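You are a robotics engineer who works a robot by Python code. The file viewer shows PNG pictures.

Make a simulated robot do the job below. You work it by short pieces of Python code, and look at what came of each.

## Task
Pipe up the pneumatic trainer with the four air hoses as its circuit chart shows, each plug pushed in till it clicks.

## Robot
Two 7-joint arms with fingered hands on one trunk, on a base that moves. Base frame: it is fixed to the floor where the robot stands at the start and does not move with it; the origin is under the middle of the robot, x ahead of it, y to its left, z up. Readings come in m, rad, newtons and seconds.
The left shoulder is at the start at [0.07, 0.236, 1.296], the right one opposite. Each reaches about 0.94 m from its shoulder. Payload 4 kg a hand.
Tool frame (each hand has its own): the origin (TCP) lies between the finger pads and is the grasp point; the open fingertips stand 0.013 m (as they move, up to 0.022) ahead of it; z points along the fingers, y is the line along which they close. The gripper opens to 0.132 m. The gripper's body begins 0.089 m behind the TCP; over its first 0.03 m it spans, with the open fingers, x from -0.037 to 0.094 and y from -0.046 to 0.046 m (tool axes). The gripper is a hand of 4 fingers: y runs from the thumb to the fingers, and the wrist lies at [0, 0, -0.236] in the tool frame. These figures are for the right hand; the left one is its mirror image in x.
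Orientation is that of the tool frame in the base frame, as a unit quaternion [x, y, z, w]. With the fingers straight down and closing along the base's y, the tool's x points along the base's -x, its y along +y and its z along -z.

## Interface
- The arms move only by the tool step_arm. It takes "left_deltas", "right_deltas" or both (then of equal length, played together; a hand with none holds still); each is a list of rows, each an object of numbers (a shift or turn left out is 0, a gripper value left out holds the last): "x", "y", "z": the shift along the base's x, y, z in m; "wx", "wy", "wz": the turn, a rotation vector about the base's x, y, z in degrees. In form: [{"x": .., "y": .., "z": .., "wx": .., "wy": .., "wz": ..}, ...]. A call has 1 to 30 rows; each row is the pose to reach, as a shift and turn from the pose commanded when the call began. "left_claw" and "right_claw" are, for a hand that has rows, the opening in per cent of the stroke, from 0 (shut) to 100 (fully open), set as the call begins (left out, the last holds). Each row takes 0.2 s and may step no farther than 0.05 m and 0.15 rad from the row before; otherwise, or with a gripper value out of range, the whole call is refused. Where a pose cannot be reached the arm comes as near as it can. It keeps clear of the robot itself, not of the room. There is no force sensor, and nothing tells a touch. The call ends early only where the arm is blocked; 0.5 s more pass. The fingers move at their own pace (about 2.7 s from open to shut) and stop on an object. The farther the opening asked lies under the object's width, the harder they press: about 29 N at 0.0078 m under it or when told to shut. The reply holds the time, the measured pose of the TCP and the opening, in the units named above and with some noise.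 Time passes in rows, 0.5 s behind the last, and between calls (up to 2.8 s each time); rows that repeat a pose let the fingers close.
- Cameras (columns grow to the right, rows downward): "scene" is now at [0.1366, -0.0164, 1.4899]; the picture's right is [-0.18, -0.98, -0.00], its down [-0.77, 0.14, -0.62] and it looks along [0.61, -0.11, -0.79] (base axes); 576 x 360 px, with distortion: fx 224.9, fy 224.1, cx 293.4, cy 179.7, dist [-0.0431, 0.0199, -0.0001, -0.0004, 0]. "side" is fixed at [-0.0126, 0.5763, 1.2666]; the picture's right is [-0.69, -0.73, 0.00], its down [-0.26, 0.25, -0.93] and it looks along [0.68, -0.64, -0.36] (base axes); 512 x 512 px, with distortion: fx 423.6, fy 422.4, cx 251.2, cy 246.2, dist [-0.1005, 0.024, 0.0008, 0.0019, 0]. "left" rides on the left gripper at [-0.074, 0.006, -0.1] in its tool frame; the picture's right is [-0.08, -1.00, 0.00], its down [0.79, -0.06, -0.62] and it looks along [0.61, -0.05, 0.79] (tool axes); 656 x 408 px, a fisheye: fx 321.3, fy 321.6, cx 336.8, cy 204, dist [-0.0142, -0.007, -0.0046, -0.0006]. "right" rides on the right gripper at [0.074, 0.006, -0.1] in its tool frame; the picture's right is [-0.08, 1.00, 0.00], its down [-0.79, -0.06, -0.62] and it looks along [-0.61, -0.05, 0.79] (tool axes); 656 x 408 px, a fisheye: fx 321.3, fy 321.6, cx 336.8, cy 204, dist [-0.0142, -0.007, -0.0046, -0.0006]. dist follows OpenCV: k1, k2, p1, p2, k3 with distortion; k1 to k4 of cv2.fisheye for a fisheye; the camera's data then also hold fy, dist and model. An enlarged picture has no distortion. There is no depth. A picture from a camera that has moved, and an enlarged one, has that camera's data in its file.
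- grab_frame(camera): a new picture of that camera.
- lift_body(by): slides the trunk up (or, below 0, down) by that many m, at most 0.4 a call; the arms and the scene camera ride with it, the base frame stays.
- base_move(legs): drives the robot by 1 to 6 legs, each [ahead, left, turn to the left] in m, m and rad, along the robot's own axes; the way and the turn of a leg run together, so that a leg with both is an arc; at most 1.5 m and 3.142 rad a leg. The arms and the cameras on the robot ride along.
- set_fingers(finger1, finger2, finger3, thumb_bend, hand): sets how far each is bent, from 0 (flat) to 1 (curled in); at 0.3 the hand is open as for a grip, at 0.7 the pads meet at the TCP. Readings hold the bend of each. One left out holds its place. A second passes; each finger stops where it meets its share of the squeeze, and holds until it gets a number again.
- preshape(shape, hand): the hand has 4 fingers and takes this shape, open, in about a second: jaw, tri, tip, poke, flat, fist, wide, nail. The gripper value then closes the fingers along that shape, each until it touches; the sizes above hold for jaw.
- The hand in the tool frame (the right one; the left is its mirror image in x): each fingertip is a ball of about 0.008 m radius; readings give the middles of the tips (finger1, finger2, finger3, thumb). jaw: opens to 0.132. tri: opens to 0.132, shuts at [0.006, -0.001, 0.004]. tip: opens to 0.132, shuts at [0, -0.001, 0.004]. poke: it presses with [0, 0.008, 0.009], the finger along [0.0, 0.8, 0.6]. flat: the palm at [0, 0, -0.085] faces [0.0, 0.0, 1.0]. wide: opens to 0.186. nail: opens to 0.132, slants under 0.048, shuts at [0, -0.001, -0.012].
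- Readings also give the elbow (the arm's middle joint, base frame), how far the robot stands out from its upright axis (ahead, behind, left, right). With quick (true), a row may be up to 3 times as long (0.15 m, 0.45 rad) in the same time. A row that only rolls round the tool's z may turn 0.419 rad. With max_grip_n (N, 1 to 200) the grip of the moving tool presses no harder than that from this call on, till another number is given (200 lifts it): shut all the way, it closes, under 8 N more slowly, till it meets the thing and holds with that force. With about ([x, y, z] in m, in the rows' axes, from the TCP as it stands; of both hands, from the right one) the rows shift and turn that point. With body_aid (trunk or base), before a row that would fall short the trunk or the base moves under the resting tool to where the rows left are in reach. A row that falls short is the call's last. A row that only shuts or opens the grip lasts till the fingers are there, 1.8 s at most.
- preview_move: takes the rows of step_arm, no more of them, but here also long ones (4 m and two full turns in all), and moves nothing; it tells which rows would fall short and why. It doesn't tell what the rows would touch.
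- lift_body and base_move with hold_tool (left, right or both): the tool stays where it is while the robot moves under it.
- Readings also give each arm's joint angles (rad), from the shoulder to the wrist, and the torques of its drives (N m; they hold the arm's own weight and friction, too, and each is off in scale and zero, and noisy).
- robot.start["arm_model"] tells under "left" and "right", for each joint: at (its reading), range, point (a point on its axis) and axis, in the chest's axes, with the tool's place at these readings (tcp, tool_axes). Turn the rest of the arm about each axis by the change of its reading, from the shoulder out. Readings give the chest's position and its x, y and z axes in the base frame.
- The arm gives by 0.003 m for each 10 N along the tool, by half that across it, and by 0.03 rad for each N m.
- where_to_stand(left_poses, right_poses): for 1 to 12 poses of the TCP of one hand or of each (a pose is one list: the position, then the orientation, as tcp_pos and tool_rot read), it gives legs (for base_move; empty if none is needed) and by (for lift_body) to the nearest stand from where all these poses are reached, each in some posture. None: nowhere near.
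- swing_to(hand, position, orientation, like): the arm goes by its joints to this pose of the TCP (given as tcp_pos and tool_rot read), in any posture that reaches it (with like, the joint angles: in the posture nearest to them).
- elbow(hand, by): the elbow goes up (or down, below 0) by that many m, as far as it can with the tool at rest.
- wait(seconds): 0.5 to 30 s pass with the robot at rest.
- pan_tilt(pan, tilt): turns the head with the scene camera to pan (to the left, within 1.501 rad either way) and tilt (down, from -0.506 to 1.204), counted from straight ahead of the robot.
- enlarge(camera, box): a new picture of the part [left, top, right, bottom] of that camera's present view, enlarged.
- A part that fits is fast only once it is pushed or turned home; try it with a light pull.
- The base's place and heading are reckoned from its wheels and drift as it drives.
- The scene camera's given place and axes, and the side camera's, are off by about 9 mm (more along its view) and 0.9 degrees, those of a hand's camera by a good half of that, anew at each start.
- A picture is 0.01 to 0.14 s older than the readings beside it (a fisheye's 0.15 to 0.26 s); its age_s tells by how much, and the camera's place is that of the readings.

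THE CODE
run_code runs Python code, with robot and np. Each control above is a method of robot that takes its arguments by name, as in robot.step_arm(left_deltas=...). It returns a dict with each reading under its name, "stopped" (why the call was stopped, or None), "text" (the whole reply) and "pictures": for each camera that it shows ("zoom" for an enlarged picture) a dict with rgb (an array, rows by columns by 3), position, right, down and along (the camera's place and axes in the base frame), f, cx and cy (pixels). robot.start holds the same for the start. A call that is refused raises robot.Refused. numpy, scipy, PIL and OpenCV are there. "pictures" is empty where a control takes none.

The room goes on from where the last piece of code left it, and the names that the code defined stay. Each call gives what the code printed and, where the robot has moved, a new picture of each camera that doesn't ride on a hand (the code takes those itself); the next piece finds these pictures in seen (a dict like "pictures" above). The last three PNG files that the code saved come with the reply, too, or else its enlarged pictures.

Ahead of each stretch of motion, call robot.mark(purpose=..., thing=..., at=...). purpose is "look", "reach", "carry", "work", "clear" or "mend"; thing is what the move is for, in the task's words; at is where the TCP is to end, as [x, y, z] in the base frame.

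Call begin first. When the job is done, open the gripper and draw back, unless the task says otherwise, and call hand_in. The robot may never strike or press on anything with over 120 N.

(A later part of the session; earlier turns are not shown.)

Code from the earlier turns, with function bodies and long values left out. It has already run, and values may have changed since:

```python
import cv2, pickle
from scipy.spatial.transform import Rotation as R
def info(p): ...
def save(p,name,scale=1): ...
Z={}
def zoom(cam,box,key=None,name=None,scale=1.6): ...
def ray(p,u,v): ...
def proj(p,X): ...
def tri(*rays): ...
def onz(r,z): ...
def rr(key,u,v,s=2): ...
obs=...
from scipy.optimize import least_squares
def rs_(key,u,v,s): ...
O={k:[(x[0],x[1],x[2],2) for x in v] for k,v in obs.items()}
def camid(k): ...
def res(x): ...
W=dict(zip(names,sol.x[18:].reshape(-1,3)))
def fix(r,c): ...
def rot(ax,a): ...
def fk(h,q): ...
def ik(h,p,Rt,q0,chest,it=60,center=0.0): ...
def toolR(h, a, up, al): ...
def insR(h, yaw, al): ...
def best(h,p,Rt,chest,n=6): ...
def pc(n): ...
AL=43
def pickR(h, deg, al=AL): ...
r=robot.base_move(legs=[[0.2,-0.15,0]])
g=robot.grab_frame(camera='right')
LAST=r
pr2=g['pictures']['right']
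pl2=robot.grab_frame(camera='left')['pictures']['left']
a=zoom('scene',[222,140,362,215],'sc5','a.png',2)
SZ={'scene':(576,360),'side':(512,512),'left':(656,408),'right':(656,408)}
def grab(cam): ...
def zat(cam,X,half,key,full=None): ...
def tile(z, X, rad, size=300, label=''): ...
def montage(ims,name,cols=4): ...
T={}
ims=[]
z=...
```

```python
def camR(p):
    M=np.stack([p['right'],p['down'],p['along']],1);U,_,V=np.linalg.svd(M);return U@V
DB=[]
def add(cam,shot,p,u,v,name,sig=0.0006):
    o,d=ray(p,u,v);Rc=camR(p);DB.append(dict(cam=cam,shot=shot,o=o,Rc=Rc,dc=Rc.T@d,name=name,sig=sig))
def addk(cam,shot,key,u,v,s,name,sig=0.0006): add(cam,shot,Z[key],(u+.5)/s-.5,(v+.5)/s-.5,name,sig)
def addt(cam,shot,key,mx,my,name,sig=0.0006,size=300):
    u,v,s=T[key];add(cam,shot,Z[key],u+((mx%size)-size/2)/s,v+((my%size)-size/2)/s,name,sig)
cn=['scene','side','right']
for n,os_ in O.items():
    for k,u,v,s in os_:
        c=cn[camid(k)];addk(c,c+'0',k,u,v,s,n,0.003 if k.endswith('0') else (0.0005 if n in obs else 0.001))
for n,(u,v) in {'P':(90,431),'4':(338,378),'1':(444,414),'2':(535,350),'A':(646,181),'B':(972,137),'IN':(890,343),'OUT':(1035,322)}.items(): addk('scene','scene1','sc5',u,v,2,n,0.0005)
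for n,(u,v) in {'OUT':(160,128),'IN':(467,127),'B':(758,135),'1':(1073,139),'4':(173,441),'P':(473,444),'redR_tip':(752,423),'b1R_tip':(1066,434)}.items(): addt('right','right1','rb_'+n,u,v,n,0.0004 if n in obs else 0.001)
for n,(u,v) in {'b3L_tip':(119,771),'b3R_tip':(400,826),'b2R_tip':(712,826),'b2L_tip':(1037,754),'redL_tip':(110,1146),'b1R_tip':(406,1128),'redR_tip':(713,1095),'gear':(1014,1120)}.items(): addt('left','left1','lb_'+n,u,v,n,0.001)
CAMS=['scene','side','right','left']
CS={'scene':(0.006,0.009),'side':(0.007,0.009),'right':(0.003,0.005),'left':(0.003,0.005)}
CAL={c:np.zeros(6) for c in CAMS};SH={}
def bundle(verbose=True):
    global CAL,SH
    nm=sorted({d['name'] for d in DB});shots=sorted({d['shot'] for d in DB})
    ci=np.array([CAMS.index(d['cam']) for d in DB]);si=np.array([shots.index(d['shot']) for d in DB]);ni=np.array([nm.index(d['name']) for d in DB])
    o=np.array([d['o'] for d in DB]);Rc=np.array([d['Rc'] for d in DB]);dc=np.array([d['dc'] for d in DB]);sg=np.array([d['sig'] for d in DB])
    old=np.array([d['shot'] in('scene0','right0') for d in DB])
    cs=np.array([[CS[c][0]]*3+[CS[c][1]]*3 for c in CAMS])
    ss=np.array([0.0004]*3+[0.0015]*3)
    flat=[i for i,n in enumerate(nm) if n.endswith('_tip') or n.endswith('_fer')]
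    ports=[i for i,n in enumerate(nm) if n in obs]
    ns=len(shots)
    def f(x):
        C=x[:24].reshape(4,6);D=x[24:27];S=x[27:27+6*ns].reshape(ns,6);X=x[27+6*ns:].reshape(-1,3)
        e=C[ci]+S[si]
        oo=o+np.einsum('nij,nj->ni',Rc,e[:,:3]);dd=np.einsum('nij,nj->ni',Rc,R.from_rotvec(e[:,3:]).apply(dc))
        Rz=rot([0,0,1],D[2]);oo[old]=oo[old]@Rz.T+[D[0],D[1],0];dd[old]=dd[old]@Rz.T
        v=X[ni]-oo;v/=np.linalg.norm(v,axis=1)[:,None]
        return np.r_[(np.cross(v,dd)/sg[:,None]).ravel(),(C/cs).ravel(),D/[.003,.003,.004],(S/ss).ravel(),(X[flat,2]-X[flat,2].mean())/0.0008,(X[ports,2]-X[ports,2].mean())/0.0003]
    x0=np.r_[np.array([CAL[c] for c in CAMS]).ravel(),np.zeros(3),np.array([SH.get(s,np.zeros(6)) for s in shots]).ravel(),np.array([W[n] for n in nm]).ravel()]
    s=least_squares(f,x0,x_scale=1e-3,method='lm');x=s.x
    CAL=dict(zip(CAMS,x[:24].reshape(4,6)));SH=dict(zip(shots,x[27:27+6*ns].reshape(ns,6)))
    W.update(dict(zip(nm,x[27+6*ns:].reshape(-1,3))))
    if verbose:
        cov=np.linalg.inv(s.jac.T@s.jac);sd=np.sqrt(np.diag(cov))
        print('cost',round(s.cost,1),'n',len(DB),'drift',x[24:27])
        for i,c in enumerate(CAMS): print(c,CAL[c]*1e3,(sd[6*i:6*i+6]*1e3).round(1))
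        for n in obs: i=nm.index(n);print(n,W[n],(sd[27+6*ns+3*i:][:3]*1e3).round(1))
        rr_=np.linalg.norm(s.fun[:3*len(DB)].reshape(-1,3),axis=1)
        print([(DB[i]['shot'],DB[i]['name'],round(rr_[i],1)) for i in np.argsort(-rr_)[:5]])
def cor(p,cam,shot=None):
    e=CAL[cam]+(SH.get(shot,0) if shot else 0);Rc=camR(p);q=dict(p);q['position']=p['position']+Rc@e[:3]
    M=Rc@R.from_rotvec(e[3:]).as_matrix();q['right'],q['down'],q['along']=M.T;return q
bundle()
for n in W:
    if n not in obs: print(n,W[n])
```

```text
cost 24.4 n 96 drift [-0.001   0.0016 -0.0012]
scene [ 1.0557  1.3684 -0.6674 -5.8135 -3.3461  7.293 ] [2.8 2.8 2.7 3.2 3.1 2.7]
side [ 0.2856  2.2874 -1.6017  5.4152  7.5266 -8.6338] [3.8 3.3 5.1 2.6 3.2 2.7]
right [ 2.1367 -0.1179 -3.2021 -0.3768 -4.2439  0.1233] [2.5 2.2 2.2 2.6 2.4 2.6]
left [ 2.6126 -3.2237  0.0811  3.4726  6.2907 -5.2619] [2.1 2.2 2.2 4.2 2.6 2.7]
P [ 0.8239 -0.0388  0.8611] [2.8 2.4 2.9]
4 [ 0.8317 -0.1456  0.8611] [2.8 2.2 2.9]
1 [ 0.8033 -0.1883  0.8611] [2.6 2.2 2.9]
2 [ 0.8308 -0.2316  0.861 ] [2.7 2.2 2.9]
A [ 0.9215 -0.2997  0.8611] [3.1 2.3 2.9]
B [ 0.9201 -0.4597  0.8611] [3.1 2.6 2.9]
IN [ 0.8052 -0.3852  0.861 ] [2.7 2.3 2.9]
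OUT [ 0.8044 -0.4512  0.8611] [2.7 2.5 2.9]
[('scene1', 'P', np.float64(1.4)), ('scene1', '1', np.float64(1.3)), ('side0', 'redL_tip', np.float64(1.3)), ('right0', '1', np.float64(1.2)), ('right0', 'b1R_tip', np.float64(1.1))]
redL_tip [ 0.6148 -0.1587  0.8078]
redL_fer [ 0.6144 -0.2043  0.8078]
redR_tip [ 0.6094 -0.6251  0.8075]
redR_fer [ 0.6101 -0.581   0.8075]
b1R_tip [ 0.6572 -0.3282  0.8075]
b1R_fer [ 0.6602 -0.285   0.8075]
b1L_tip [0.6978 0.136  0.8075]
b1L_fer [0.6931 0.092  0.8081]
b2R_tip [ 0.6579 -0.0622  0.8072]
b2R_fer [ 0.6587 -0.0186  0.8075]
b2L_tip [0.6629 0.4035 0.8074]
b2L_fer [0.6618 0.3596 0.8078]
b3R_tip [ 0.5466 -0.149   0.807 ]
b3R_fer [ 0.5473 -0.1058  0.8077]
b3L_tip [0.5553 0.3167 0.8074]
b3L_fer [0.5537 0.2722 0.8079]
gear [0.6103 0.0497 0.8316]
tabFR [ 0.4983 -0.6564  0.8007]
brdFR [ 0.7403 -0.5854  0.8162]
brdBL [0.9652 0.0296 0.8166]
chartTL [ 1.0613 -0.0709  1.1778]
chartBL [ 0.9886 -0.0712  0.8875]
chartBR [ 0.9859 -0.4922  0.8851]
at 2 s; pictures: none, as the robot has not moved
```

```python
from scipy.spatial.transform import Slerp
from scipy.interpolate import CubicSpline, PchipInterpolator
def meas(h,r=None):
    r=r or LAST;return np.array(r[h+'_tcp_pos']),R.from_quat(r[h+'_tool_rot']).as_matrix()
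CMD={h:meas(h) for h in('left','right')}
def ang(A,B): return np.linalg.norm(R.from_matrix(A@B.T).as_rotvec())
def dense(h,wps,start=None,smooth=True):
    P=[start or CMD[h]]+[(np.array(p,float),Rm) for p,Rm in wps]
    L=[0]
    for a,b in zip(P[:-1],P[1:]): L.append(L[-1]+max(np.linalg.norm(a[0]-b[0])/0.045,ang(a[1],b[1])/0.135,1e-3))
    s=np.linspace(0,L[-1],400);pts=np.array([p for p,_ in P])
    pos=PchipInterpolator(L,pts)(s) if smooth and len(P)>2 else np.stack([np.interp(s,L,pts[:,i]) for i in range(3)],1)
    rs=Slerp(L,R.from_matrix([m for _,m in P]))(np.clip(s,0,L[-1]))
    return pos,rs
def poses(h,wps,step=0.04,astep=0.13,n=None,ease=True,start=None,smooth=True):
    pos,rs=dense(h,wps,start,smooth)
    c=np.r_[0,np.cumsum(np.maximum(np.linalg.norm(np.diff(pos,axis=0),axis=1)/step,(rs[1:]*rs[:-1].inv()).magnitude()/astep))]+np.arange(400)*1e-9
    N=n or max(1,int(np.ceil(c[-1]+(1.0 if ease and c[-1]>2 else 0)-1e-5)))
    w=np.ones(N)
    if ease and N>3: w[0]=0.55;w[-1]=0.45
    t=np.cumsum(w)/w.sum()*c[-1]
    idx=np.interp(t,c,np.arange(400))
    pp=np.stack([np.interp(idx,np.arange(400),pos[:,i]) for i in range(3)],1);rr_=Slerp(np.arange(400),rs)(np.clip(idx,0,399)).as_matrix()
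    return list(zip(pp,rr_))
def rows(h,ps):
    p0,R0=CMD[h];out=[]
    for p,Rm in ps:
        d=p-p0;w=np.degrees(R.from_matrix(Rm@R0.T).as_rotvec())
        out.append(dict(zip(['x','y','z','wx','wy','wz'],[round(float(v),5) for v in (*d,*w)])))
    return out
def state(h):
    p,Rm=meas(h);print(h,'tcp',p,'err mm',((p-CMD[h][0])*1e3).round(1),'rot err',np.degrees(R.from_matrix(Rm@CMD[h][1].T).as_rotvec()).round(2),'w',LAST[h+'_gripper_width'],'\n  q',LAST[h+'_joint angles'],'elbow',LAST[h+'_elbow'],'\n  tq',LAST[h+'_joint torques'],'chest',LAST['chest position'])
def run(P,claw={},show=True,**kw):
    global LAST
    n=max(len(v) for v in P.values());P={h:list(v)+[v[-1]]*(n-len(v)) for h,v in P.items()}
    k=int(np.ceil(n/30));sz=int(np.ceil(n/k))
    for i in range(0,n,sz):
        a={h+'_deltas':rows(h,v[i:i+sz]) for h,v in P.items()}
        if i==0: a.update({h+'_claw':c for h,c in claw.items()})
        LAST=robot.step_arm(**a,**kw)
        for h,v in P.items(): CMD[h]=v[i:i+sz][-1]
        if LAST['stopped']: print('STOPPED',LAST['stopped']);print(LAST['text']);break
    if show:
        for h in P: state(h)
    return LAST
def prev(h,ps):
    if len(ps)>30: ps=[ps[int(i)] for i in np.linspace(0,len(ps)-1,30)]
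    print(robot.preview_move(**{h+'_deltas':rows(h,ps)})['text'])
def axis_of(n):
    a=W[n+'_tip']-W[n+'_fer'];a[2]=0;return a/np.linalg.norm(a)
def rolled(h,a,al=AL,roll=4):
    # roll about the plug so that the fingers' side (+y) is a little higher
    Rm=toolR(h,a,[0,0,1],al);Rr=rot(a,np.radians(roll))
    if (Rr@Rm)[2,1]<0: Rr=Rr.T
    return Rr@Rm
a=axis_of('b1R');Rp=rolled('left',a);c=W['b1R_tip']-a*0.025
print(a,c,Rp)
ps=poses('left',[(c+[0,0.01,0.07],Rp)]);print(len(ps));prev('left',ps)
q=np.array(LAST['left_joint angles'])
for p,Rm in ps:
    q,e,m,el=ik('left',p,Rm,q,np.array(LAST['chest position']),center=0.02,it=20);print(q.round(2),round(e,4),el.round(2))
```

```text
[-0.069  -0.9976  0.    ] [ 0.659  -0.3033  0.8075] [[ 0.098   0.9952 -0.003 ]
 [ 0.6768 -0.0689 -0.7329]
 [-0.7296  0.0698 -0.6803]]
15
left hand would fall short: row 14, 15 (row 14: joint 3, 7 at its end (1 is at the shoulder); short by 0.02 m and 0.105 rad; another posture of the arm reaches the last pose; with body_aid the robot looks for a place from which the rows are in reach)
left fingertips at the last pose, as now bent (base frame): [[0.73, -0.317, 0.896], [0.732, -0.301, 0.879], [0.734, -0.286, 0.862], [0.583, -0.29, 0.869]]
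[ 2.34  0.36 -1.9   2.1  -1.14  0.57 -1.44] 0.0 [0.51 0.18 1.52]
[ 2.29  0.36 -1.9   2.14 -1.09  0.46 -1.51] 0.0 [0.52 0.18 1.51]
[ 2.24  0.36 -1.91  2.17 -1.04  0.34 -1.59] 0.0 [0.53 0.18 1.5 ]
[ 2.19  0.36 -1.92  2.18 -0.99  0.23 -1.69] 0.0 [0.54 0.18 1.48]
[ 2.12  0.37 -1.93  2.19 -0.95  0.12 -1.81] 0.0 [0.56 0.18 1.46]
[ 2.05  0.37 -1.95  2.19 -0.9   0.01 -1.95] 0.0 [0.57 0.18 1.44]
[ 1.98  0.38 -1.96  2.18 -0.84 -0.08 -2.11] 0.0 [0.58 0.19 1.42]
[ 1.9   0.39 -1.98  2.16 -0.77 -0.15 -2.29] 0.0 [0.58 0.19 1.39]
[ 1.82  0.4  -2.    2.12 -0.68 -0.19 -2.49] 0.0 [0.59 0.2  1.37]
[ 1.75  0.41 -2.02  2.07 -0.58 -0.21 -2.7 ] 0.0 [0.59 0.2  1.34]
[ 1.68  0.4  -2.06  2.01 -0.48 -0.19 -2.9 ] 0.0 [0.6  0.2  1.32]
[ 1.73  0.32 -2.23  1.94 -0.24 -0.13 -3.  ] 0.0045 [0.6  0.17 1.33]
[ 1.83  0.12 -2.52  1.85  0.12 -0.07 -3.  ] 0.0057 [0.61 0.11 1.36]
[ 1.8   0.02 -2.57  1.74  0.29 -0.   -3.  ] 0.05 [0.61 0.08 1.35]
[ 1.77 -0.   -2.57  1.69  0.35  0.03 -3.  ] 0.0733 [0.61 0.07 1.34]
at 2 s; pictures: scene, side
```

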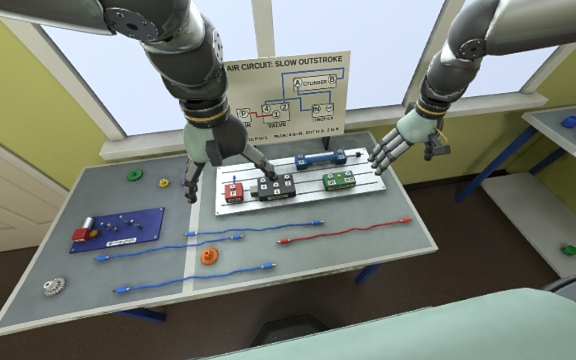

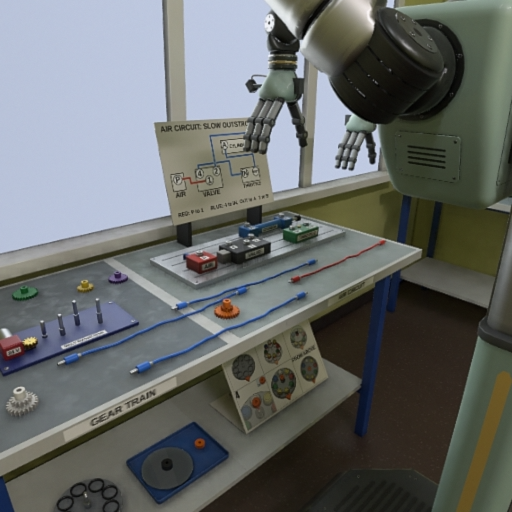

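```python
def chestp(): return np.array(LAST['chest position'])
def chestR(): return np.array(LAST['chest axes']).T
def jq(h): return np.array(LAST[h+'_joint angles'])
def jpath(h,q0,q1,pend,Rend,n=12,start=None):
    # tool poses along a joint-space line, corrected to meet both ends
    st=start or CMD[h];out=[]
    a0,A0,_,_=fk(h,q0);a1,A1,_,_=fk(h,q1)
    e0=R.from_matrix(st[1]@A0.T).as_rotvec();e1=R.from_matrix(Rend@A1.T).as_rotvec()
    for t in np.linspace(0,1,n+1)[1:]:
        p,Rm,_,_=fk(h,q0+(q1-q0)*t)
        out.append((p+(1-t)*(st[0]-a0)+t*(pend-a1),R.from_rotvec((1-t)*e0+t*e1).as_matrix()@Rm))
    return out
pe=c+[0,0.01,0.07]
q1,e,m,el=ik('left',pe,Rp,[0.71,0.24,-1.11,1.37,-0.93,-0.25,2.14],chestp(),center=0.1);print(q1,e,m,el)
wp=jpath('left',jq('left'),q1,pe,Rp)
for p,Rm in wp: print(p,Rm[:,2],Rm[:,1])
# same turning, straight line for the TCP
p0=CMD['left'][0]
wp2=[(p0+(pe-p0)*(i+1)/len(wp),Rm) for i,(p,Rm) in enumerate(wp)]
ps=poses('left',wp2,astep=0.145,step=0.045);print(len(ps));prev('left',ps)
```

```text
[ 0.7431  0.3279 -1.0612  1.6091 -1.0162 -0.2582  2.2297] 1.6572785200005283e-05 0.44987889450295726 [0.5059 0.1711 1.0583]
[ 0.6058 -0.1297  1.1359] [-0.0328 -0.0885 -0.9955] [-0.2832  0.9561 -0.0757]
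[ 0.6087 -0.1632  1.1178] [-0.0635 -0.1839 -0.9809] [-0.5596  0.8203 -0.1176]
[ 0.6111 -0.1951  1.1013] [-0.0929 -0.2793 -0.9557] [-0.795   0.5987 -0.0977]
[ 0.6142 -0.2243  1.0861] [-0.1174 -0.3718 -0.9209] [-0.9501  0.3119 -0.0048]
[ 0.6186 -0.2502  1.0713] [-0.134  -0.4586 -0.8785] [-0.9882 -0.005   0.1534]
[ 0.6246 -0.2722  1.0557] [-0.1406 -0.537  -0.8318] [-0.8852 -0.3081  0.3485]
[ 0.6322 -0.2894  1.038 ] [-0.1359 -0.6049 -0.7847] [-0.6397 -0.5512  0.5357]
[ 0.6409 -0.3016  1.0168] [-0.1202 -0.6602 -0.7414] [-0.2788 -0.6943  0.6634]
[ 0.6497 -0.3082  0.9908] [-0.0953 -0.7014 -0.7064] [ 0.1419 -0.7119  0.6878]
[ 0.6569 -0.3091  0.9592] [-0.0644 -0.7276 -0.683 ] [ 0.5462 -0.5985  0.586 ]
[ 0.6607 -0.3041  0.9214] [-0.0319 -0.7381 -0.674 ] [ 0.8531 -0.3715  0.3664]
[ 0.659  -0.2933  0.8775] [-0.003  -0.7329 -0.6803] [ 0.9952 -0.0689  0.0698]
34
left hand would fall short: row 22, 23, 24, 25, 26, 27, 28, 29, 30 (row 22: joint 3, 7 at its end (1 is at the shoulder); short by 0.003 m and 1.222 rad; another posture of the arm reaches the last pose; with body_aid the robot looks for a place from which the rows are in reach)
left fingertips at the last pose, as now bent (base frame): [[0.73, -0.317, 0.896], [0.732, -0.301, 0.879], [0.734, -0.286, 0.862], [0.583, -0.29, 0.869]]
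at 2 s; pictures: scene, side
```

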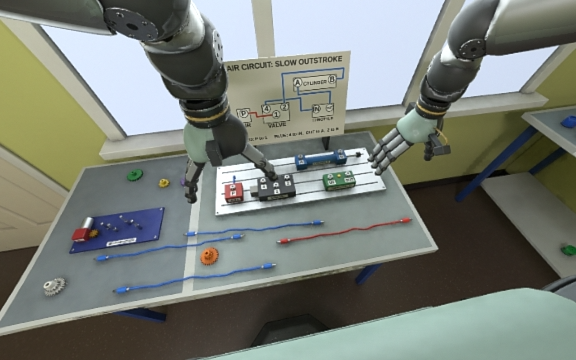

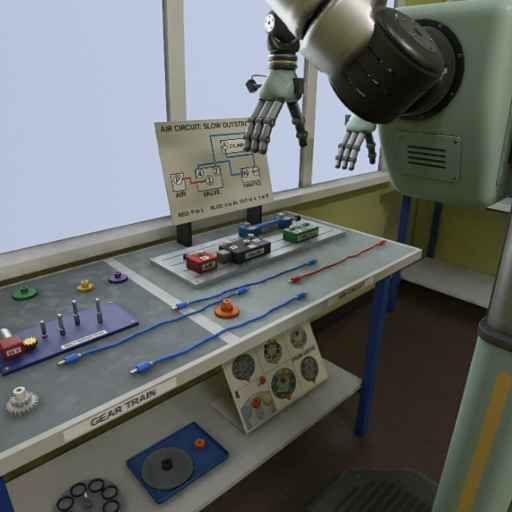

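```python
robot.mark(purpose='reach',thing='first blue hose plug',at=[float(v) for v in c])
LAST=robot.preshape(shape='tip',hand='left');print(LAST['left_fingertips'],LAST['left_bend'],LAST['left_gripper_width'])
def swing(h,p,Rm,like):
    global LAST
    LAST=robot.swing_to(hand=h,position=[float(v) for v in p],orientation=[float(v) for v in R.from_matrix(Rm).as_quat()],like=[float(v) for v in like])
    CMD[h]=(np.array(p,float),Rm);print(LAST['stopped'],LAST['time_s']);state(h)
swing('left',pe,Rp,q1)
f=grab('left');save(f,'l.png',1.5)
```

```text
[[-0.0227, 0.1019, -0.0119], [-0.0001, 0.0744, 0.0047], [0.0229, 0.1019, -0.0111], [0.0002, -0.0762, 0.0029]] [0.01, 0.3, 0.01, 0.25] 0.132
None 8.6
left tcp [ 0.6596 -0.2931  0.8779] err mm [0.6 0.2 0.4] rot err [0.18 0.07 0.02] w 0.132 
  q [0.74, 0.328, -1.052, 1.625, -1.025, -0.272, 2.238] elbow [0.5046, 0.1757, 1.0577] 
  tq [15.46, -1.45, 7.01, 6.03, 0.93, 0.4, -0.02] chest [0.1999, -0.1508, 1.2951]
at 9 s; pictures: scene, side, l.png
```

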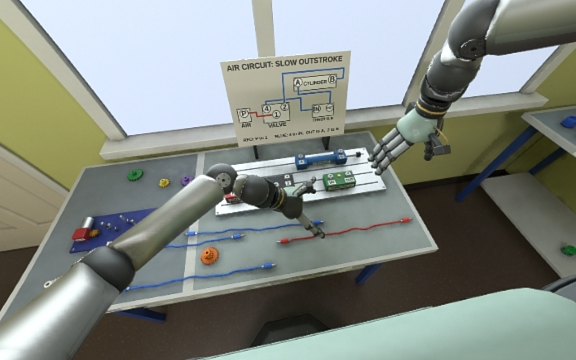

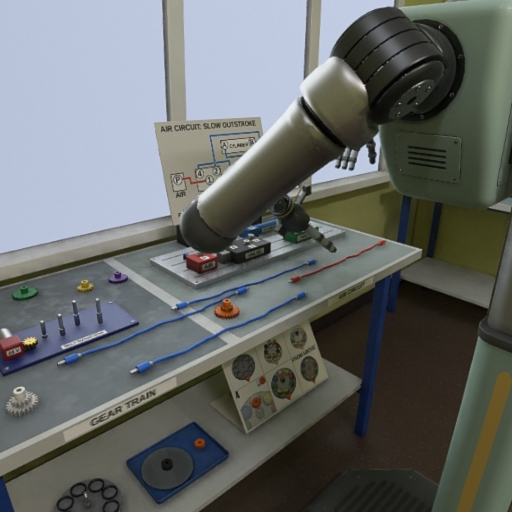

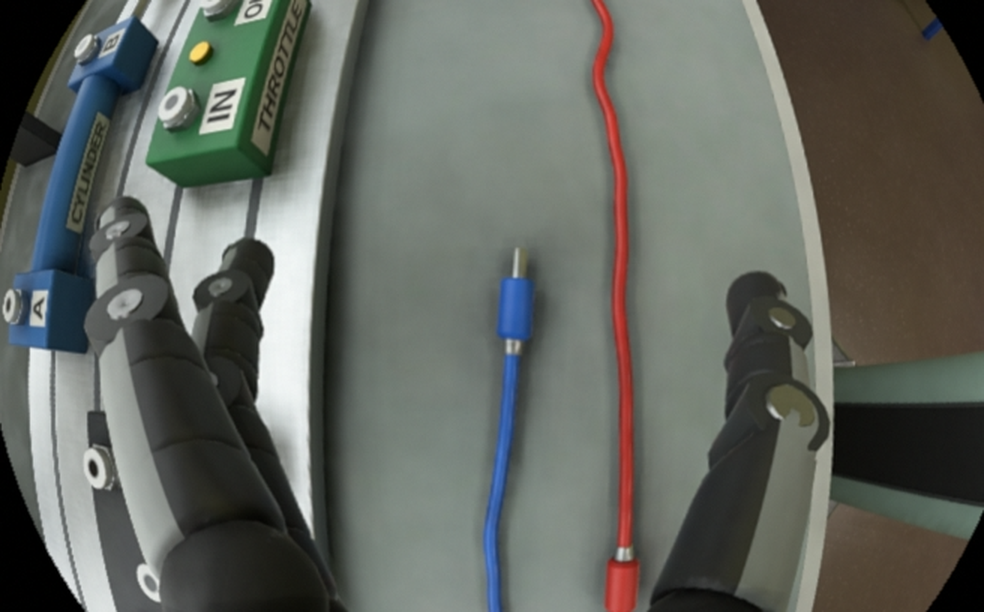

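```python
ims=[]
for n in ['IN','B','A','2','1','b1R_tip','b1R_fer','redL_fer']:
    k='lc_'+n
    z=zat('left',W[n],40,k,cor(f,'left'));im,m=tile(cor(z,'left'),W[n],130,label=k);T[k]=m;ims.append(im)
montage(ims,'m.png')
zp=zat('left',c,55,'lc_plug',f);save(zp,'a.png',1.5);print(info(zp))
zoom('left',[55,110,215,270],'lc_f','b.png',1.3)
```

```text
{'position': array([ 0.6581, -0.2708,  1.0011]), 'right': array([-0.9998,  0.0158, -0.0119]), 'down': array([ 0.0174,  0.9879, -0.1536]), 'along': array([ 0.0092, -0.1538, -0.9881]), 'f': 1875.2, 'cx': 320.7, 'cy': 352.2, 'age_s': 0.156, 'cam': 'left'}
at 9 s; pictures: m.png, a.png, b.png
```

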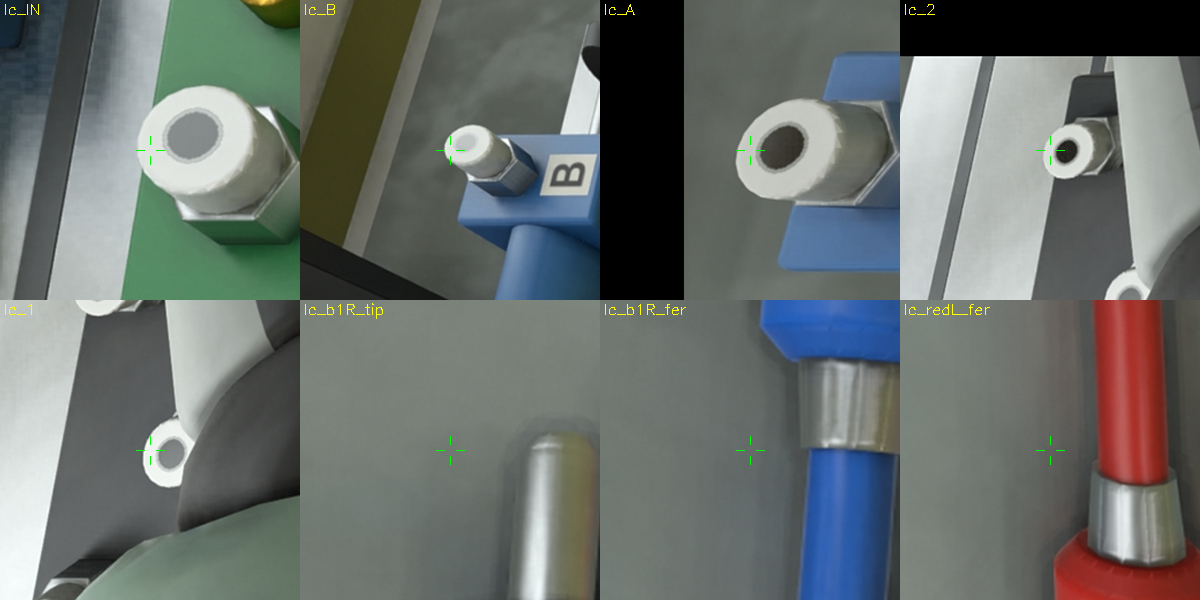

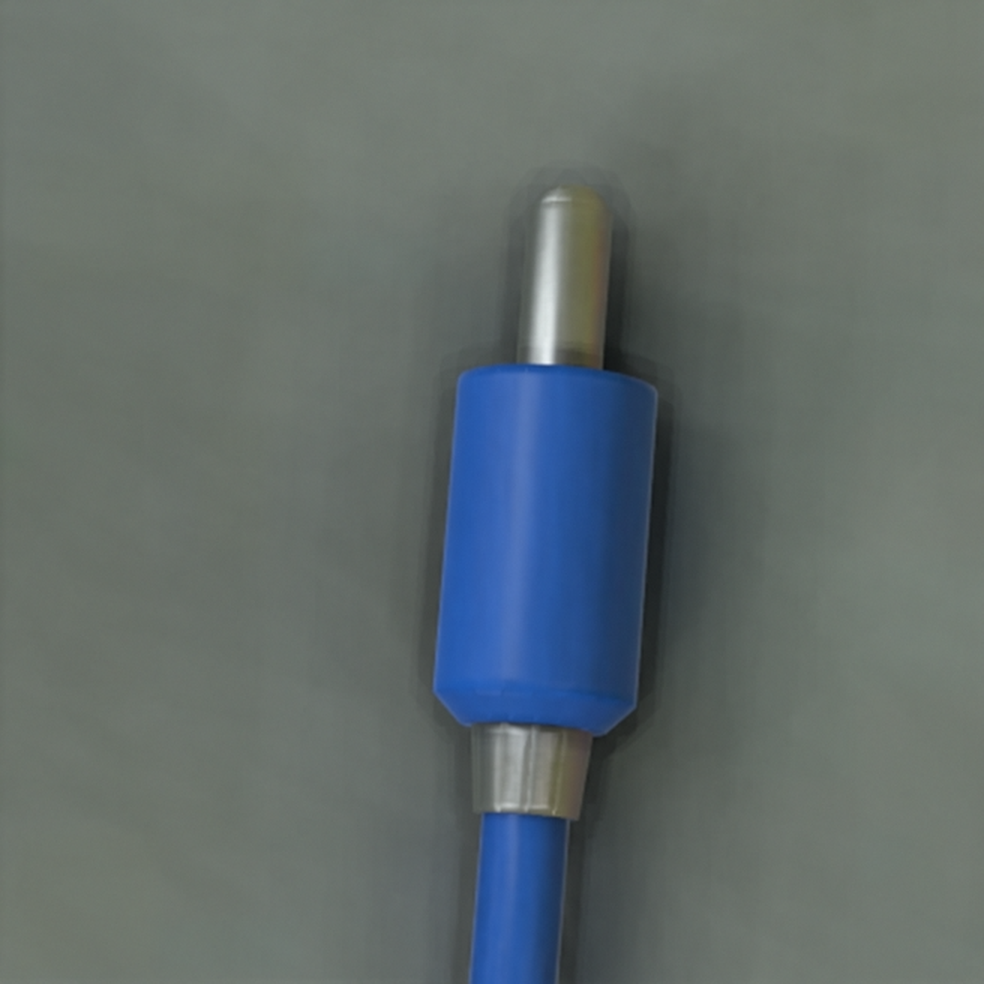

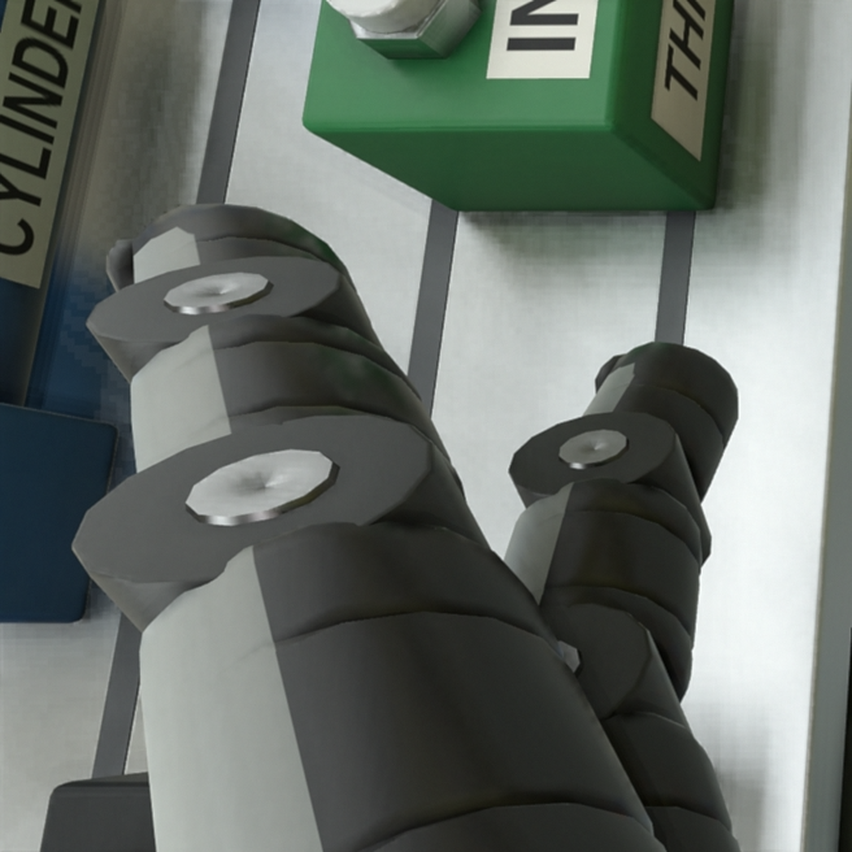

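```python
for n,(u,v) in {'IN':(192,135),'B':(467,142),'A':(782,151),'2':(1066,151),'1':(171,454),'b1R_tip':(560,433),'b1R_fer':(851,449),'redL_fer':(1135,478)}.items(): addt('left','left2','lc_'+n,u,v,n,0.0007 if n in obs else 0.0015)
bundle()
print(W['b1R_tip'],W['b1R_fer'],W['brdFR']);print(SH)
# fingertip check: where do the reported tips project with nominal and corrected camera
p,Rm=meas('left')
im=cv2.resize(f['rgb'],None,fx=2,fy=2,interpolation=cv2.INTER_CUBIC)
for t in LAST['left_fingertips']:
    X=p+Rm@np.array(t)
    for cam,col in((f,(255,0,0)),(cor(f,'left'),(0,255,0))):
        d=np.linalg.norm(X-cam['position']);e1=np.cross(X-cam['position'],[0,1,0]);e1/=np.linalg.norm(e1);e2=np.cross((X-cam['position'])/d,e1)
        th=np.linspace(0,6.283,30);uv=proj(cam,X+0.008*(np.outer(np.cos(th),e1)+np.outer(np.sin(th),e2)))
        cv2.polylines(im,[((uv+.5)*2-.5).round().astype(np.int32)],True,col,1)
save(im,'a.png')
```

```text
cost 38.0 n 104 drift [-0.0008  0.0017 -0.0016]
scene [-2.2092  1.8681 -2.862  -9.6821 -1.0457  8.3744] [2.2 2.5 1.9 2.9 2.9 2.4]
side [-2.0678  3.2218 -2.893   5.1612 11.086  -8.5146] [2.9 2.8 3.6 2.4 2.9 2.6]
right [ 4.1263 -3.2884 -5.9968  1.8304 -3.6495  1.0752] [1.4 1.8 1.4 2.4 2.2 2.3]
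left [ 0.4556 -1.0309  1.9313  0.879   3.8852 -4.562 ] [1.1 0.9 1.9 2.3 2.  2.4]
P [ 0.8188 -0.0371  0.8617] [1.3 1.4 2.1]
4 [ 0.8265 -0.1437  0.8616] [1.2 1.3 2.1]
1 [ 0.798  -0.1862  0.8616] [1.2 1.2 2.1]
2 [ 0.8256 -0.2296  0.8616] [1.2 1.2 2.1]
A [ 0.9154 -0.2972  0.8617] [1.5 1.3 2.1]
B [ 0.9134 -0.4572  0.8618] [1.6 1.4 2.1]
IN [ 0.7996 -0.3829  0.8617] [1.3 1.2 2. ]
OUT [ 0.7987 -0.4487  0.8616] [1.4 1.2 2.1]
[('side0', 'redL_fer', np.float64(2.0)), ('scene1', 'A', np.float64(1.8)), ('left2', 'A', np.float64(1.7)), ('scene1', 'P', np.float64(1.5)), ('scene1', '1', np.float64(1.5))]
[ 0.6524 -0.3259  0.8084] [ 0.6562 -0.2825  0.8081] [ 0.7342 -0.5821  0.8172]
{'left1': array([ 0.0001, -0.    ,  0.    ,  0.0001,  0.0012,  0.0002]), 'left2': array([-0.0001,  0.    ,  0.    , -0.    , -0.0008, -0.0006]), 'right0': array([ 0.    ,  0.0002, -0.0005, -0.0012,  0.0013,  0.0007]), 'right1': array([ 0.    , -0.0003,  0.0004,  0.0014, -0.0016, -0.0006]), 'scene0': array([-0.    , -0.    ,  0.0002, -0.0002,  0.0001, -0.0001]), 'scene1': array([ 0.    ,  0.    , -0.0002, -0.0001, -0.0001,  0.0003]), 'side0': array([-0.    ,  0.    , -0.    ,  0.0001,  0.0003, -0.0002])}
at 9 s; pictures: a.png
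```

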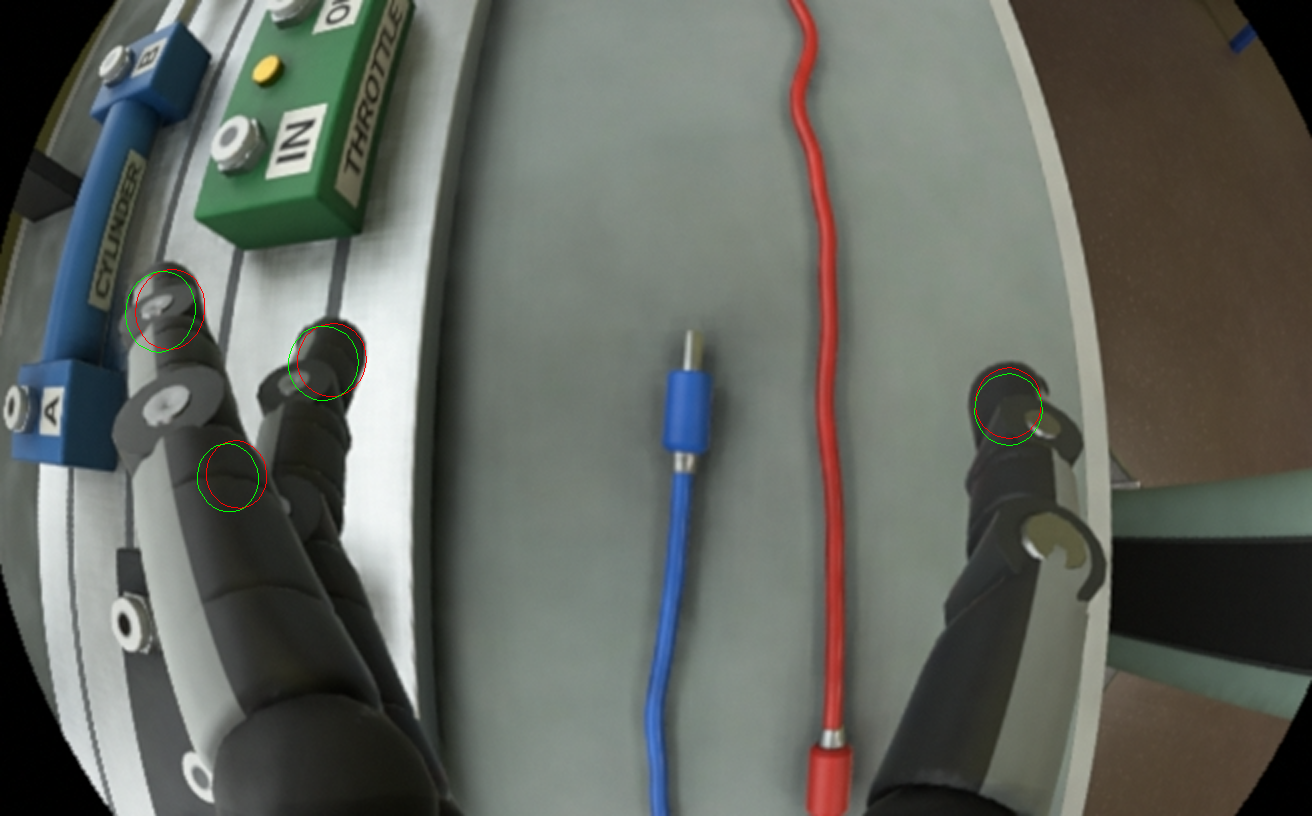

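```python
TF=[]  # tool-fixed marks: (cam, dir in cam frame, point in nominal cam frame, sigma)
def addtf(cam,p,u,v,X,sig=0.005):
    o,d=ray(p,u,v);Rc=camR(p);TF.append((cam,Rc.T@d,Rc.T@(X-o),sig))
p,Rm=meas('left');ft=np.array(LAST['left_fingertips'])
addtf('left',f,1008/2-.25,401/2-.25,p+Rm@ft[3]);addtf('left',f,330/2-.25,356/2-.25,p+Rm@ft[1])
def bundle(verbose=True):
    global CAL,SH,AO
    nm=sorted({d['name'] for d in DB});shots=sorted({d['shot'] for d in DB})
    ci=np.array([CAMS.index(d['cam']) for d in DB]);si=np.array([shots.index(d['shot']) for d in DB]);ni=np.array([nm.index(d['name']) for d in DB])
    o=np.array([d['o'] for d in DB]);Rc=np.array([d['Rc'] for d in DB]);dc=np.array([d['dc'] for d in DB]);sg=np.array([d['sig'] for d in DB])
    old=np.array([d['shot'] in('scene0','right0') for d in DB])
    cs=np.array([[CS[c][0]]*3+[CS[c][1]]*3 for c in CAMS])
    ss=np.array([0.0007]*3+[0.002]*3)
    flat=[i for i,n in enumerate(nm) if n.endswith('_tip') or n.endswith('_fer')]
    ports=[i for i,n in enumerate(nm) if n in obs]
    ns=len(shots);k0=33
    def f(x):
        C=x[:24].reshape(4,6);D=x[24:27];A_=np.r_[np.zeros(6),x[27:33]].reshape(4,3);S=x[k0:k0+6*ns].reshape(ns,6);X=x[k0+6*ns:].reshape(-1,3)
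        e=C[ci]+S[si]
        oo=o+np.einsum('nij,nj->ni',Rc,e[:,:3])+A_[ci];dd=np.einsum('nij,nj->ni',Rc,R.from_rotvec(e[:,3:]).apply(dc))
        Rz=rot([0,0,1],D[2]);oo[old]=oo[old]@Rz.T+[D[0],D[1],0];dd[old]=dd[old]@Rz.T
        v=X[ni]-oo;v/=np.linalg.norm(v,axis=1)[:,None]
        tf=[]
        for cam,d,Y,s in TF:
            c_=C[CAMS.index(cam)];w=Y-c_[:3];tf+=list(np.cross(w/np.linalg.norm(w),d+np.cross(c_[3:],d))/s)
        return np.r_[(np.cross(v,dd)/sg[:,None]).ravel(),(C/cs).ravel(),D/[.003,.003,.004],x[27:33]/0.0015,(S/ss).ravel(),(X[flat,2]-X[flat,2].mean())/0.0008,(X[ports,2]-X[ports,2].mean())/0.0003,tf]
    x0=np.r_[np.array([CAL[c] for c in CAMS]).ravel(),np.zeros(9),np.array([SH.get(s,np.zeros(6)) for s in shots]).ravel(),np.array([W[n] for n in nm]).ravel()]
    s=least_squares(f,x0,x_scale=1e-3,method='lm');x=s.x
    CAL=dict(zip(CAMS,x[:24].reshape(4,6)));SH=dict(zip(shots,x[k0:k0+6*ns].reshape(ns,6)));AO={'right':x[27:30],'left':x[30:33]}
    W.update(dict(zip(nm,x[k0+6*ns:].reshape(-1,3))))
    if verbose:
        cov=np.linalg.inv(s.jac.T@s.jac);sd=np.sqrt(np.diag(cov))
        print('cost',round(s.cost,1),'n',len(DB),'drift',x[24:27],'arm off',AO)
        for i,c in enumerate(CAMS): print(c,(CAL[c]*1e3).round(1),(sd[6*i:6*i+6]*1e3).round(1))
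        for n in obs: i=nm.index(n);print(n,W[n],(sd[k0+6*ns+3*i:][:3]*1e3).round(1))
        rr_=np.linalg.norm(s.fun[:3*len(DB)].reshape(-1,3),axis=1)
        print([(DB[i]['shot'],DB[i]['name'],float(round(rr_[i],1))) for i in np.argsort(-rr_)[:5]])
bundle()
def tipsoverlay(h,f,name,cal=True):
    p,Rm=meas(h)
    im=cv2.resize(f['rgb'],None,fx=2,fy=2,interpolation=cv2.INTER_CUBIC)
    for t in LAST[h+'_fingertips']:
        X=p+Rm@np.array(t)
        for cam,col in((f,(255,0,0)),(cor(f,h),(0,255,0))):
            d=np.linalg.norm(X-cam['position']);e1=np.cross(X-cam['position'],[0,1,0.1]);e1/=np.linalg.norm(e1);e2=np.cross((X-cam['position'])/d,e1)
            th=np.linspace(0,6.283,30);uv=proj(cam,X+0.008*(np.outer(np.cos(th),e1)+np.outer(np.sin(th),e2)))
            cv2.polylines(im,[((uv+.5)*2-.5).round().astype(np.int32)],True,col,1)
    save(im,name)
fr=grab('right');tipsoverlay('right',fr,'a.png')
zc=cor(zp,'left');zz=W['b1R_tip'][2]-AO['left'][2]
pts=[onz(ray(zc,u/1.5,v/1.5),zz) for u,v in[(574,186),(458,376),(658,388),(434,690),(637,705),(525,818)]]
print(np.array(pts),np.linalg.norm(pts[1]-pts[2]),np.linalg.norm(pts[3]-pts[4]),W['brdFR'],W['tabFR'],W['brdBL'])
```

```text
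cost 34.4 n 104 drift [-0.0008  0.0013 -0.0015] arm off {'right': array([-0.0008,  0.0009,  0.0007]), 'left': array([ 0.0009, -0.0012, -0.0008])}
scene [-2.2  0.2 -2.8 -9.6 -1.7  7.8] [2.5 2.6 2.2 3.1 3.  2.5]
side [-2.3  1.9 -2.4  4.8 10.1 -8.7] [3.1 2.9 3.9 2.7 3.1 2.9]
right [ 3.2 -1.  -4.4  2.5 -2.5  0.6] [2.  2.  1.9 2.6 2.4 2.4]
left [-0.3  0.3  0.4  1.   3.7 -5. ] [0.7 0.5 0.9 2.2 2.1 2.4]
P [ 0.8203 -0.0369  0.8624] [1.7 1.7 1.9]
4 [ 0.828  -0.1435  0.8623] [1.7 1.6 1.9]
1 [ 0.7996 -0.186   0.8623] [1.6 1.6 1.9]
2 [ 0.8271 -0.2294  0.8623] [1.7 1.6 1.9]
A [ 0.917  -0.2969  0.8624] [1.9 1.7 1.9]
B [ 0.9151 -0.457   0.8625] [2.  1.8 1.9]
IN [ 0.8013 -0.3828  0.8624] [1.7 1.6 1.9]
OUT [ 0.8004 -0.4486  0.8623] [1.7 1.7 1.9]
[('side0', 'redL_fer', 2.0), ('scene1', 'A', 1.8), ('left2', 'A', 1.7), ('scene1', '1', 1.5), ('side0', 'redL_tip', 1.5)]
[[ 0.6528 -0.3246  0.8099]
 [ 0.661  -0.3111  0.8099]
 [ 0.6472 -0.3101  0.8099]
 [ 0.6629 -0.2894  0.8099]
 [ 0.6491 -0.2882  0.8099]
 [ 0.6568 -0.2806  0.8099]] 0.013860338844393135 0.013837166363788145 [ 0.736  -0.5821  0.8178] [ 0.495  -0.6536  0.8022] [0.961  0.031  0.8179]
at 9 s; pictures: a.png
```

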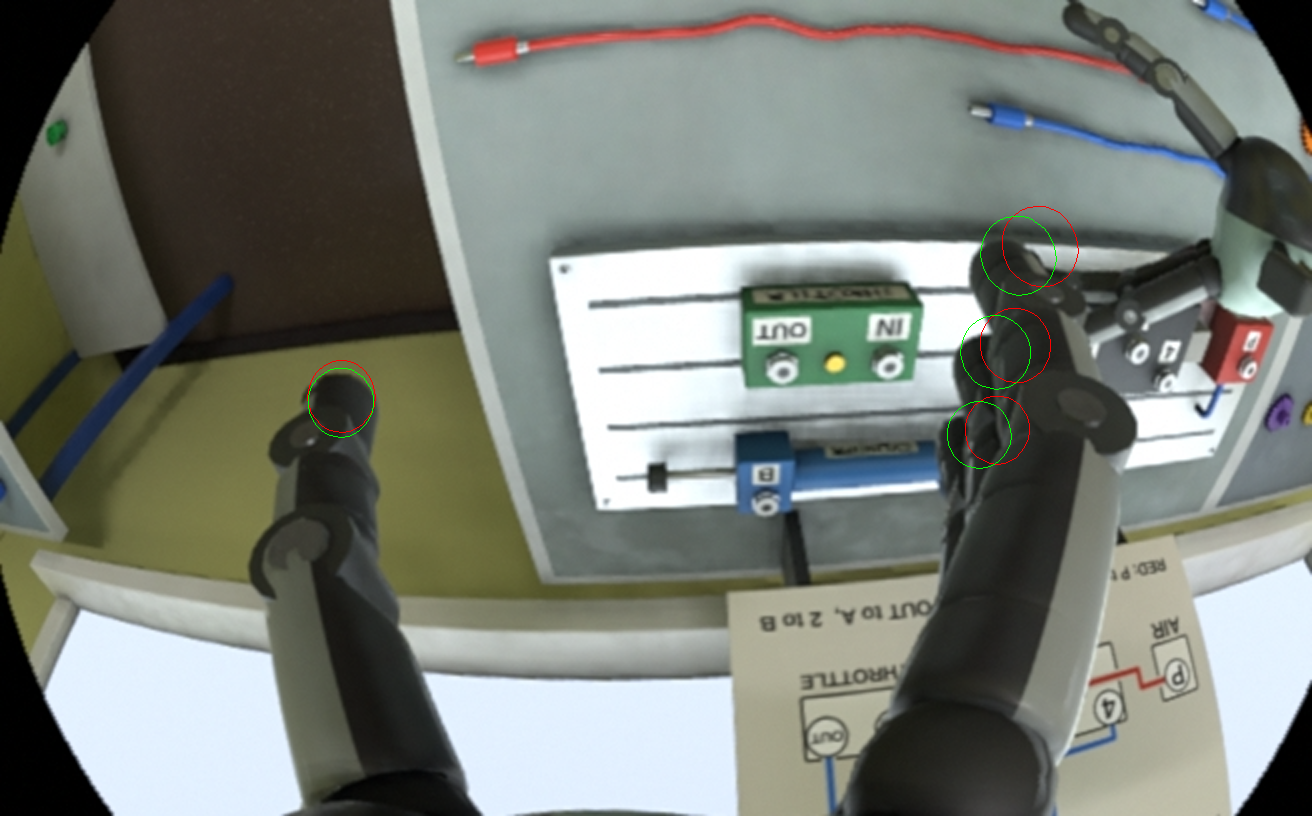

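```python
p,Rm=meas('right');ft=np.array(LAST['right_fingertips'])
for i,(u,v) in {3:(341,408),1:(990,372),0:(1011,278)}.items(): addtf('right',fr,u/2-.25,v/2-.25,p+Rm@ft[i],0.006)
bundle()
AL=45
MID=np.array([0,-0.001,0.0043])
tip=np.array([0.6528,-0.3246,0.809]);a=np.array([-0.0905,-0.996,0]);a/=np.linalg.norm(a)
Rp=rolled('left',a,AL,11)
M=tip-a*0.027+[0,0,0.0034]
pg=M-Rp@MID
print(pg)
ps=poses('left',[(pg+[0,0,0.025],Rp),(pg+[0,0,0.005],Rp)],n=10)
print(robot.preview_move(left_deltas=rows('left',ps))['text'])
robot.mark(purpose='reach',thing='first blue hose plug',at=[float(v) for v in pg])
run({'left':ps},{'left':21})
print(LAST['left_fingertips'])
f=grab('left');save(f,'l.png',1.5)
zp=zat('left',M,60,'ld_plug',f);save(zp,'a.png',1.5)
zr=zat('right',M+[0.045,0,0],54,'rd_plug');save(zr,'b.png',1.5)
```

```text
cost 40.1 n 104 drift [-0.0004  0.0012 -0.0018] arm off {'right': array([0.0007, 0.0005, 0.0009]), 'left': array([-0.0004, -0.0008, -0.001 ])}
scene [-2.2  1.8 -3.6 -9.7 -2.   7.4] [2.4 2.5 2.  3.1 3.  2.5]
side [-1.3  2.5 -3.4  4.8 10.  -8.9] [3.1 2.8 3.9 2.7 3.1 2.9]
right [ 3.9 -4.2 -6.2  2.1 -2.2 -0.5] [0.7 0.6 0.9 2.6 2.3 2.2]
left [-0.2  0.3  0.5  0.8  3.4 -5.4] [0.6 0.5 0.9 2.2 2.1 2.3]
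P [ 0.8184 -0.0365  0.8622] [1.6 1.6 1.7]
4 [ 0.8262 -0.1431  0.8622] [1.5 1.4 1.7]
1 [ 0.7978 -0.1856  0.8621] [1.5 1.4 1.7]
2 [ 0.8254 -0.2289  0.8621] [1.5 1.3 1.7]
A [ 0.9153 -0.2964  0.8622] [1.8 1.4 1.7]
B [ 0.9135 -0.4564  0.8623] [1.8 1.4 1.7]
IN [ 0.7996 -0.3822  0.8622] [1.5 1.3 1.6]
OUT [ 0.7988 -0.448   0.8622] [1.5 1.3 1.7]
[('side0', 'redL_fer', 2.0), ('scene1', 'A', 1.8), ('left2', 'A', 1.7), ('scene1', '1', 1.5), ('side0', 'redL_tip', 1.5)]
[ 0.6559 -0.2947  0.8156]
every row is in reach
left fingertips at the last pose, as now bent (base frame): [[0.75, -0.311, 0.864], [0.729, -0.305, 0.831], [0.759, -0.279, 0.832], [0.582, -0.291, 0.803]]
left tcp [ 0.6558 -0.2952  0.8207] err mm [-0.1 -0.5  0.1] rot err [-0.08  0.19  0.07] w 0.0305 
  q [0.66, 0.332, -1.122, 1.576, -0.85, -0.333, 2.005] elbow [0.4827, 0.173, 1.0396] 
  tq [14.75, -2.16, 6.71, 7.3, 0.89, 0.39, 0.0] chest [0.1998, -0.1508, 1.2951]
[[-0.0226, 0.1009, -0.0109], [-0.0002, 0.019, 0.004], [0.0231, 0.1014, -0.0105], [0.0006, -0.0265, 0.0029]]
at 11 s; pictures: scene, side, l.png, a.png, b.png
```

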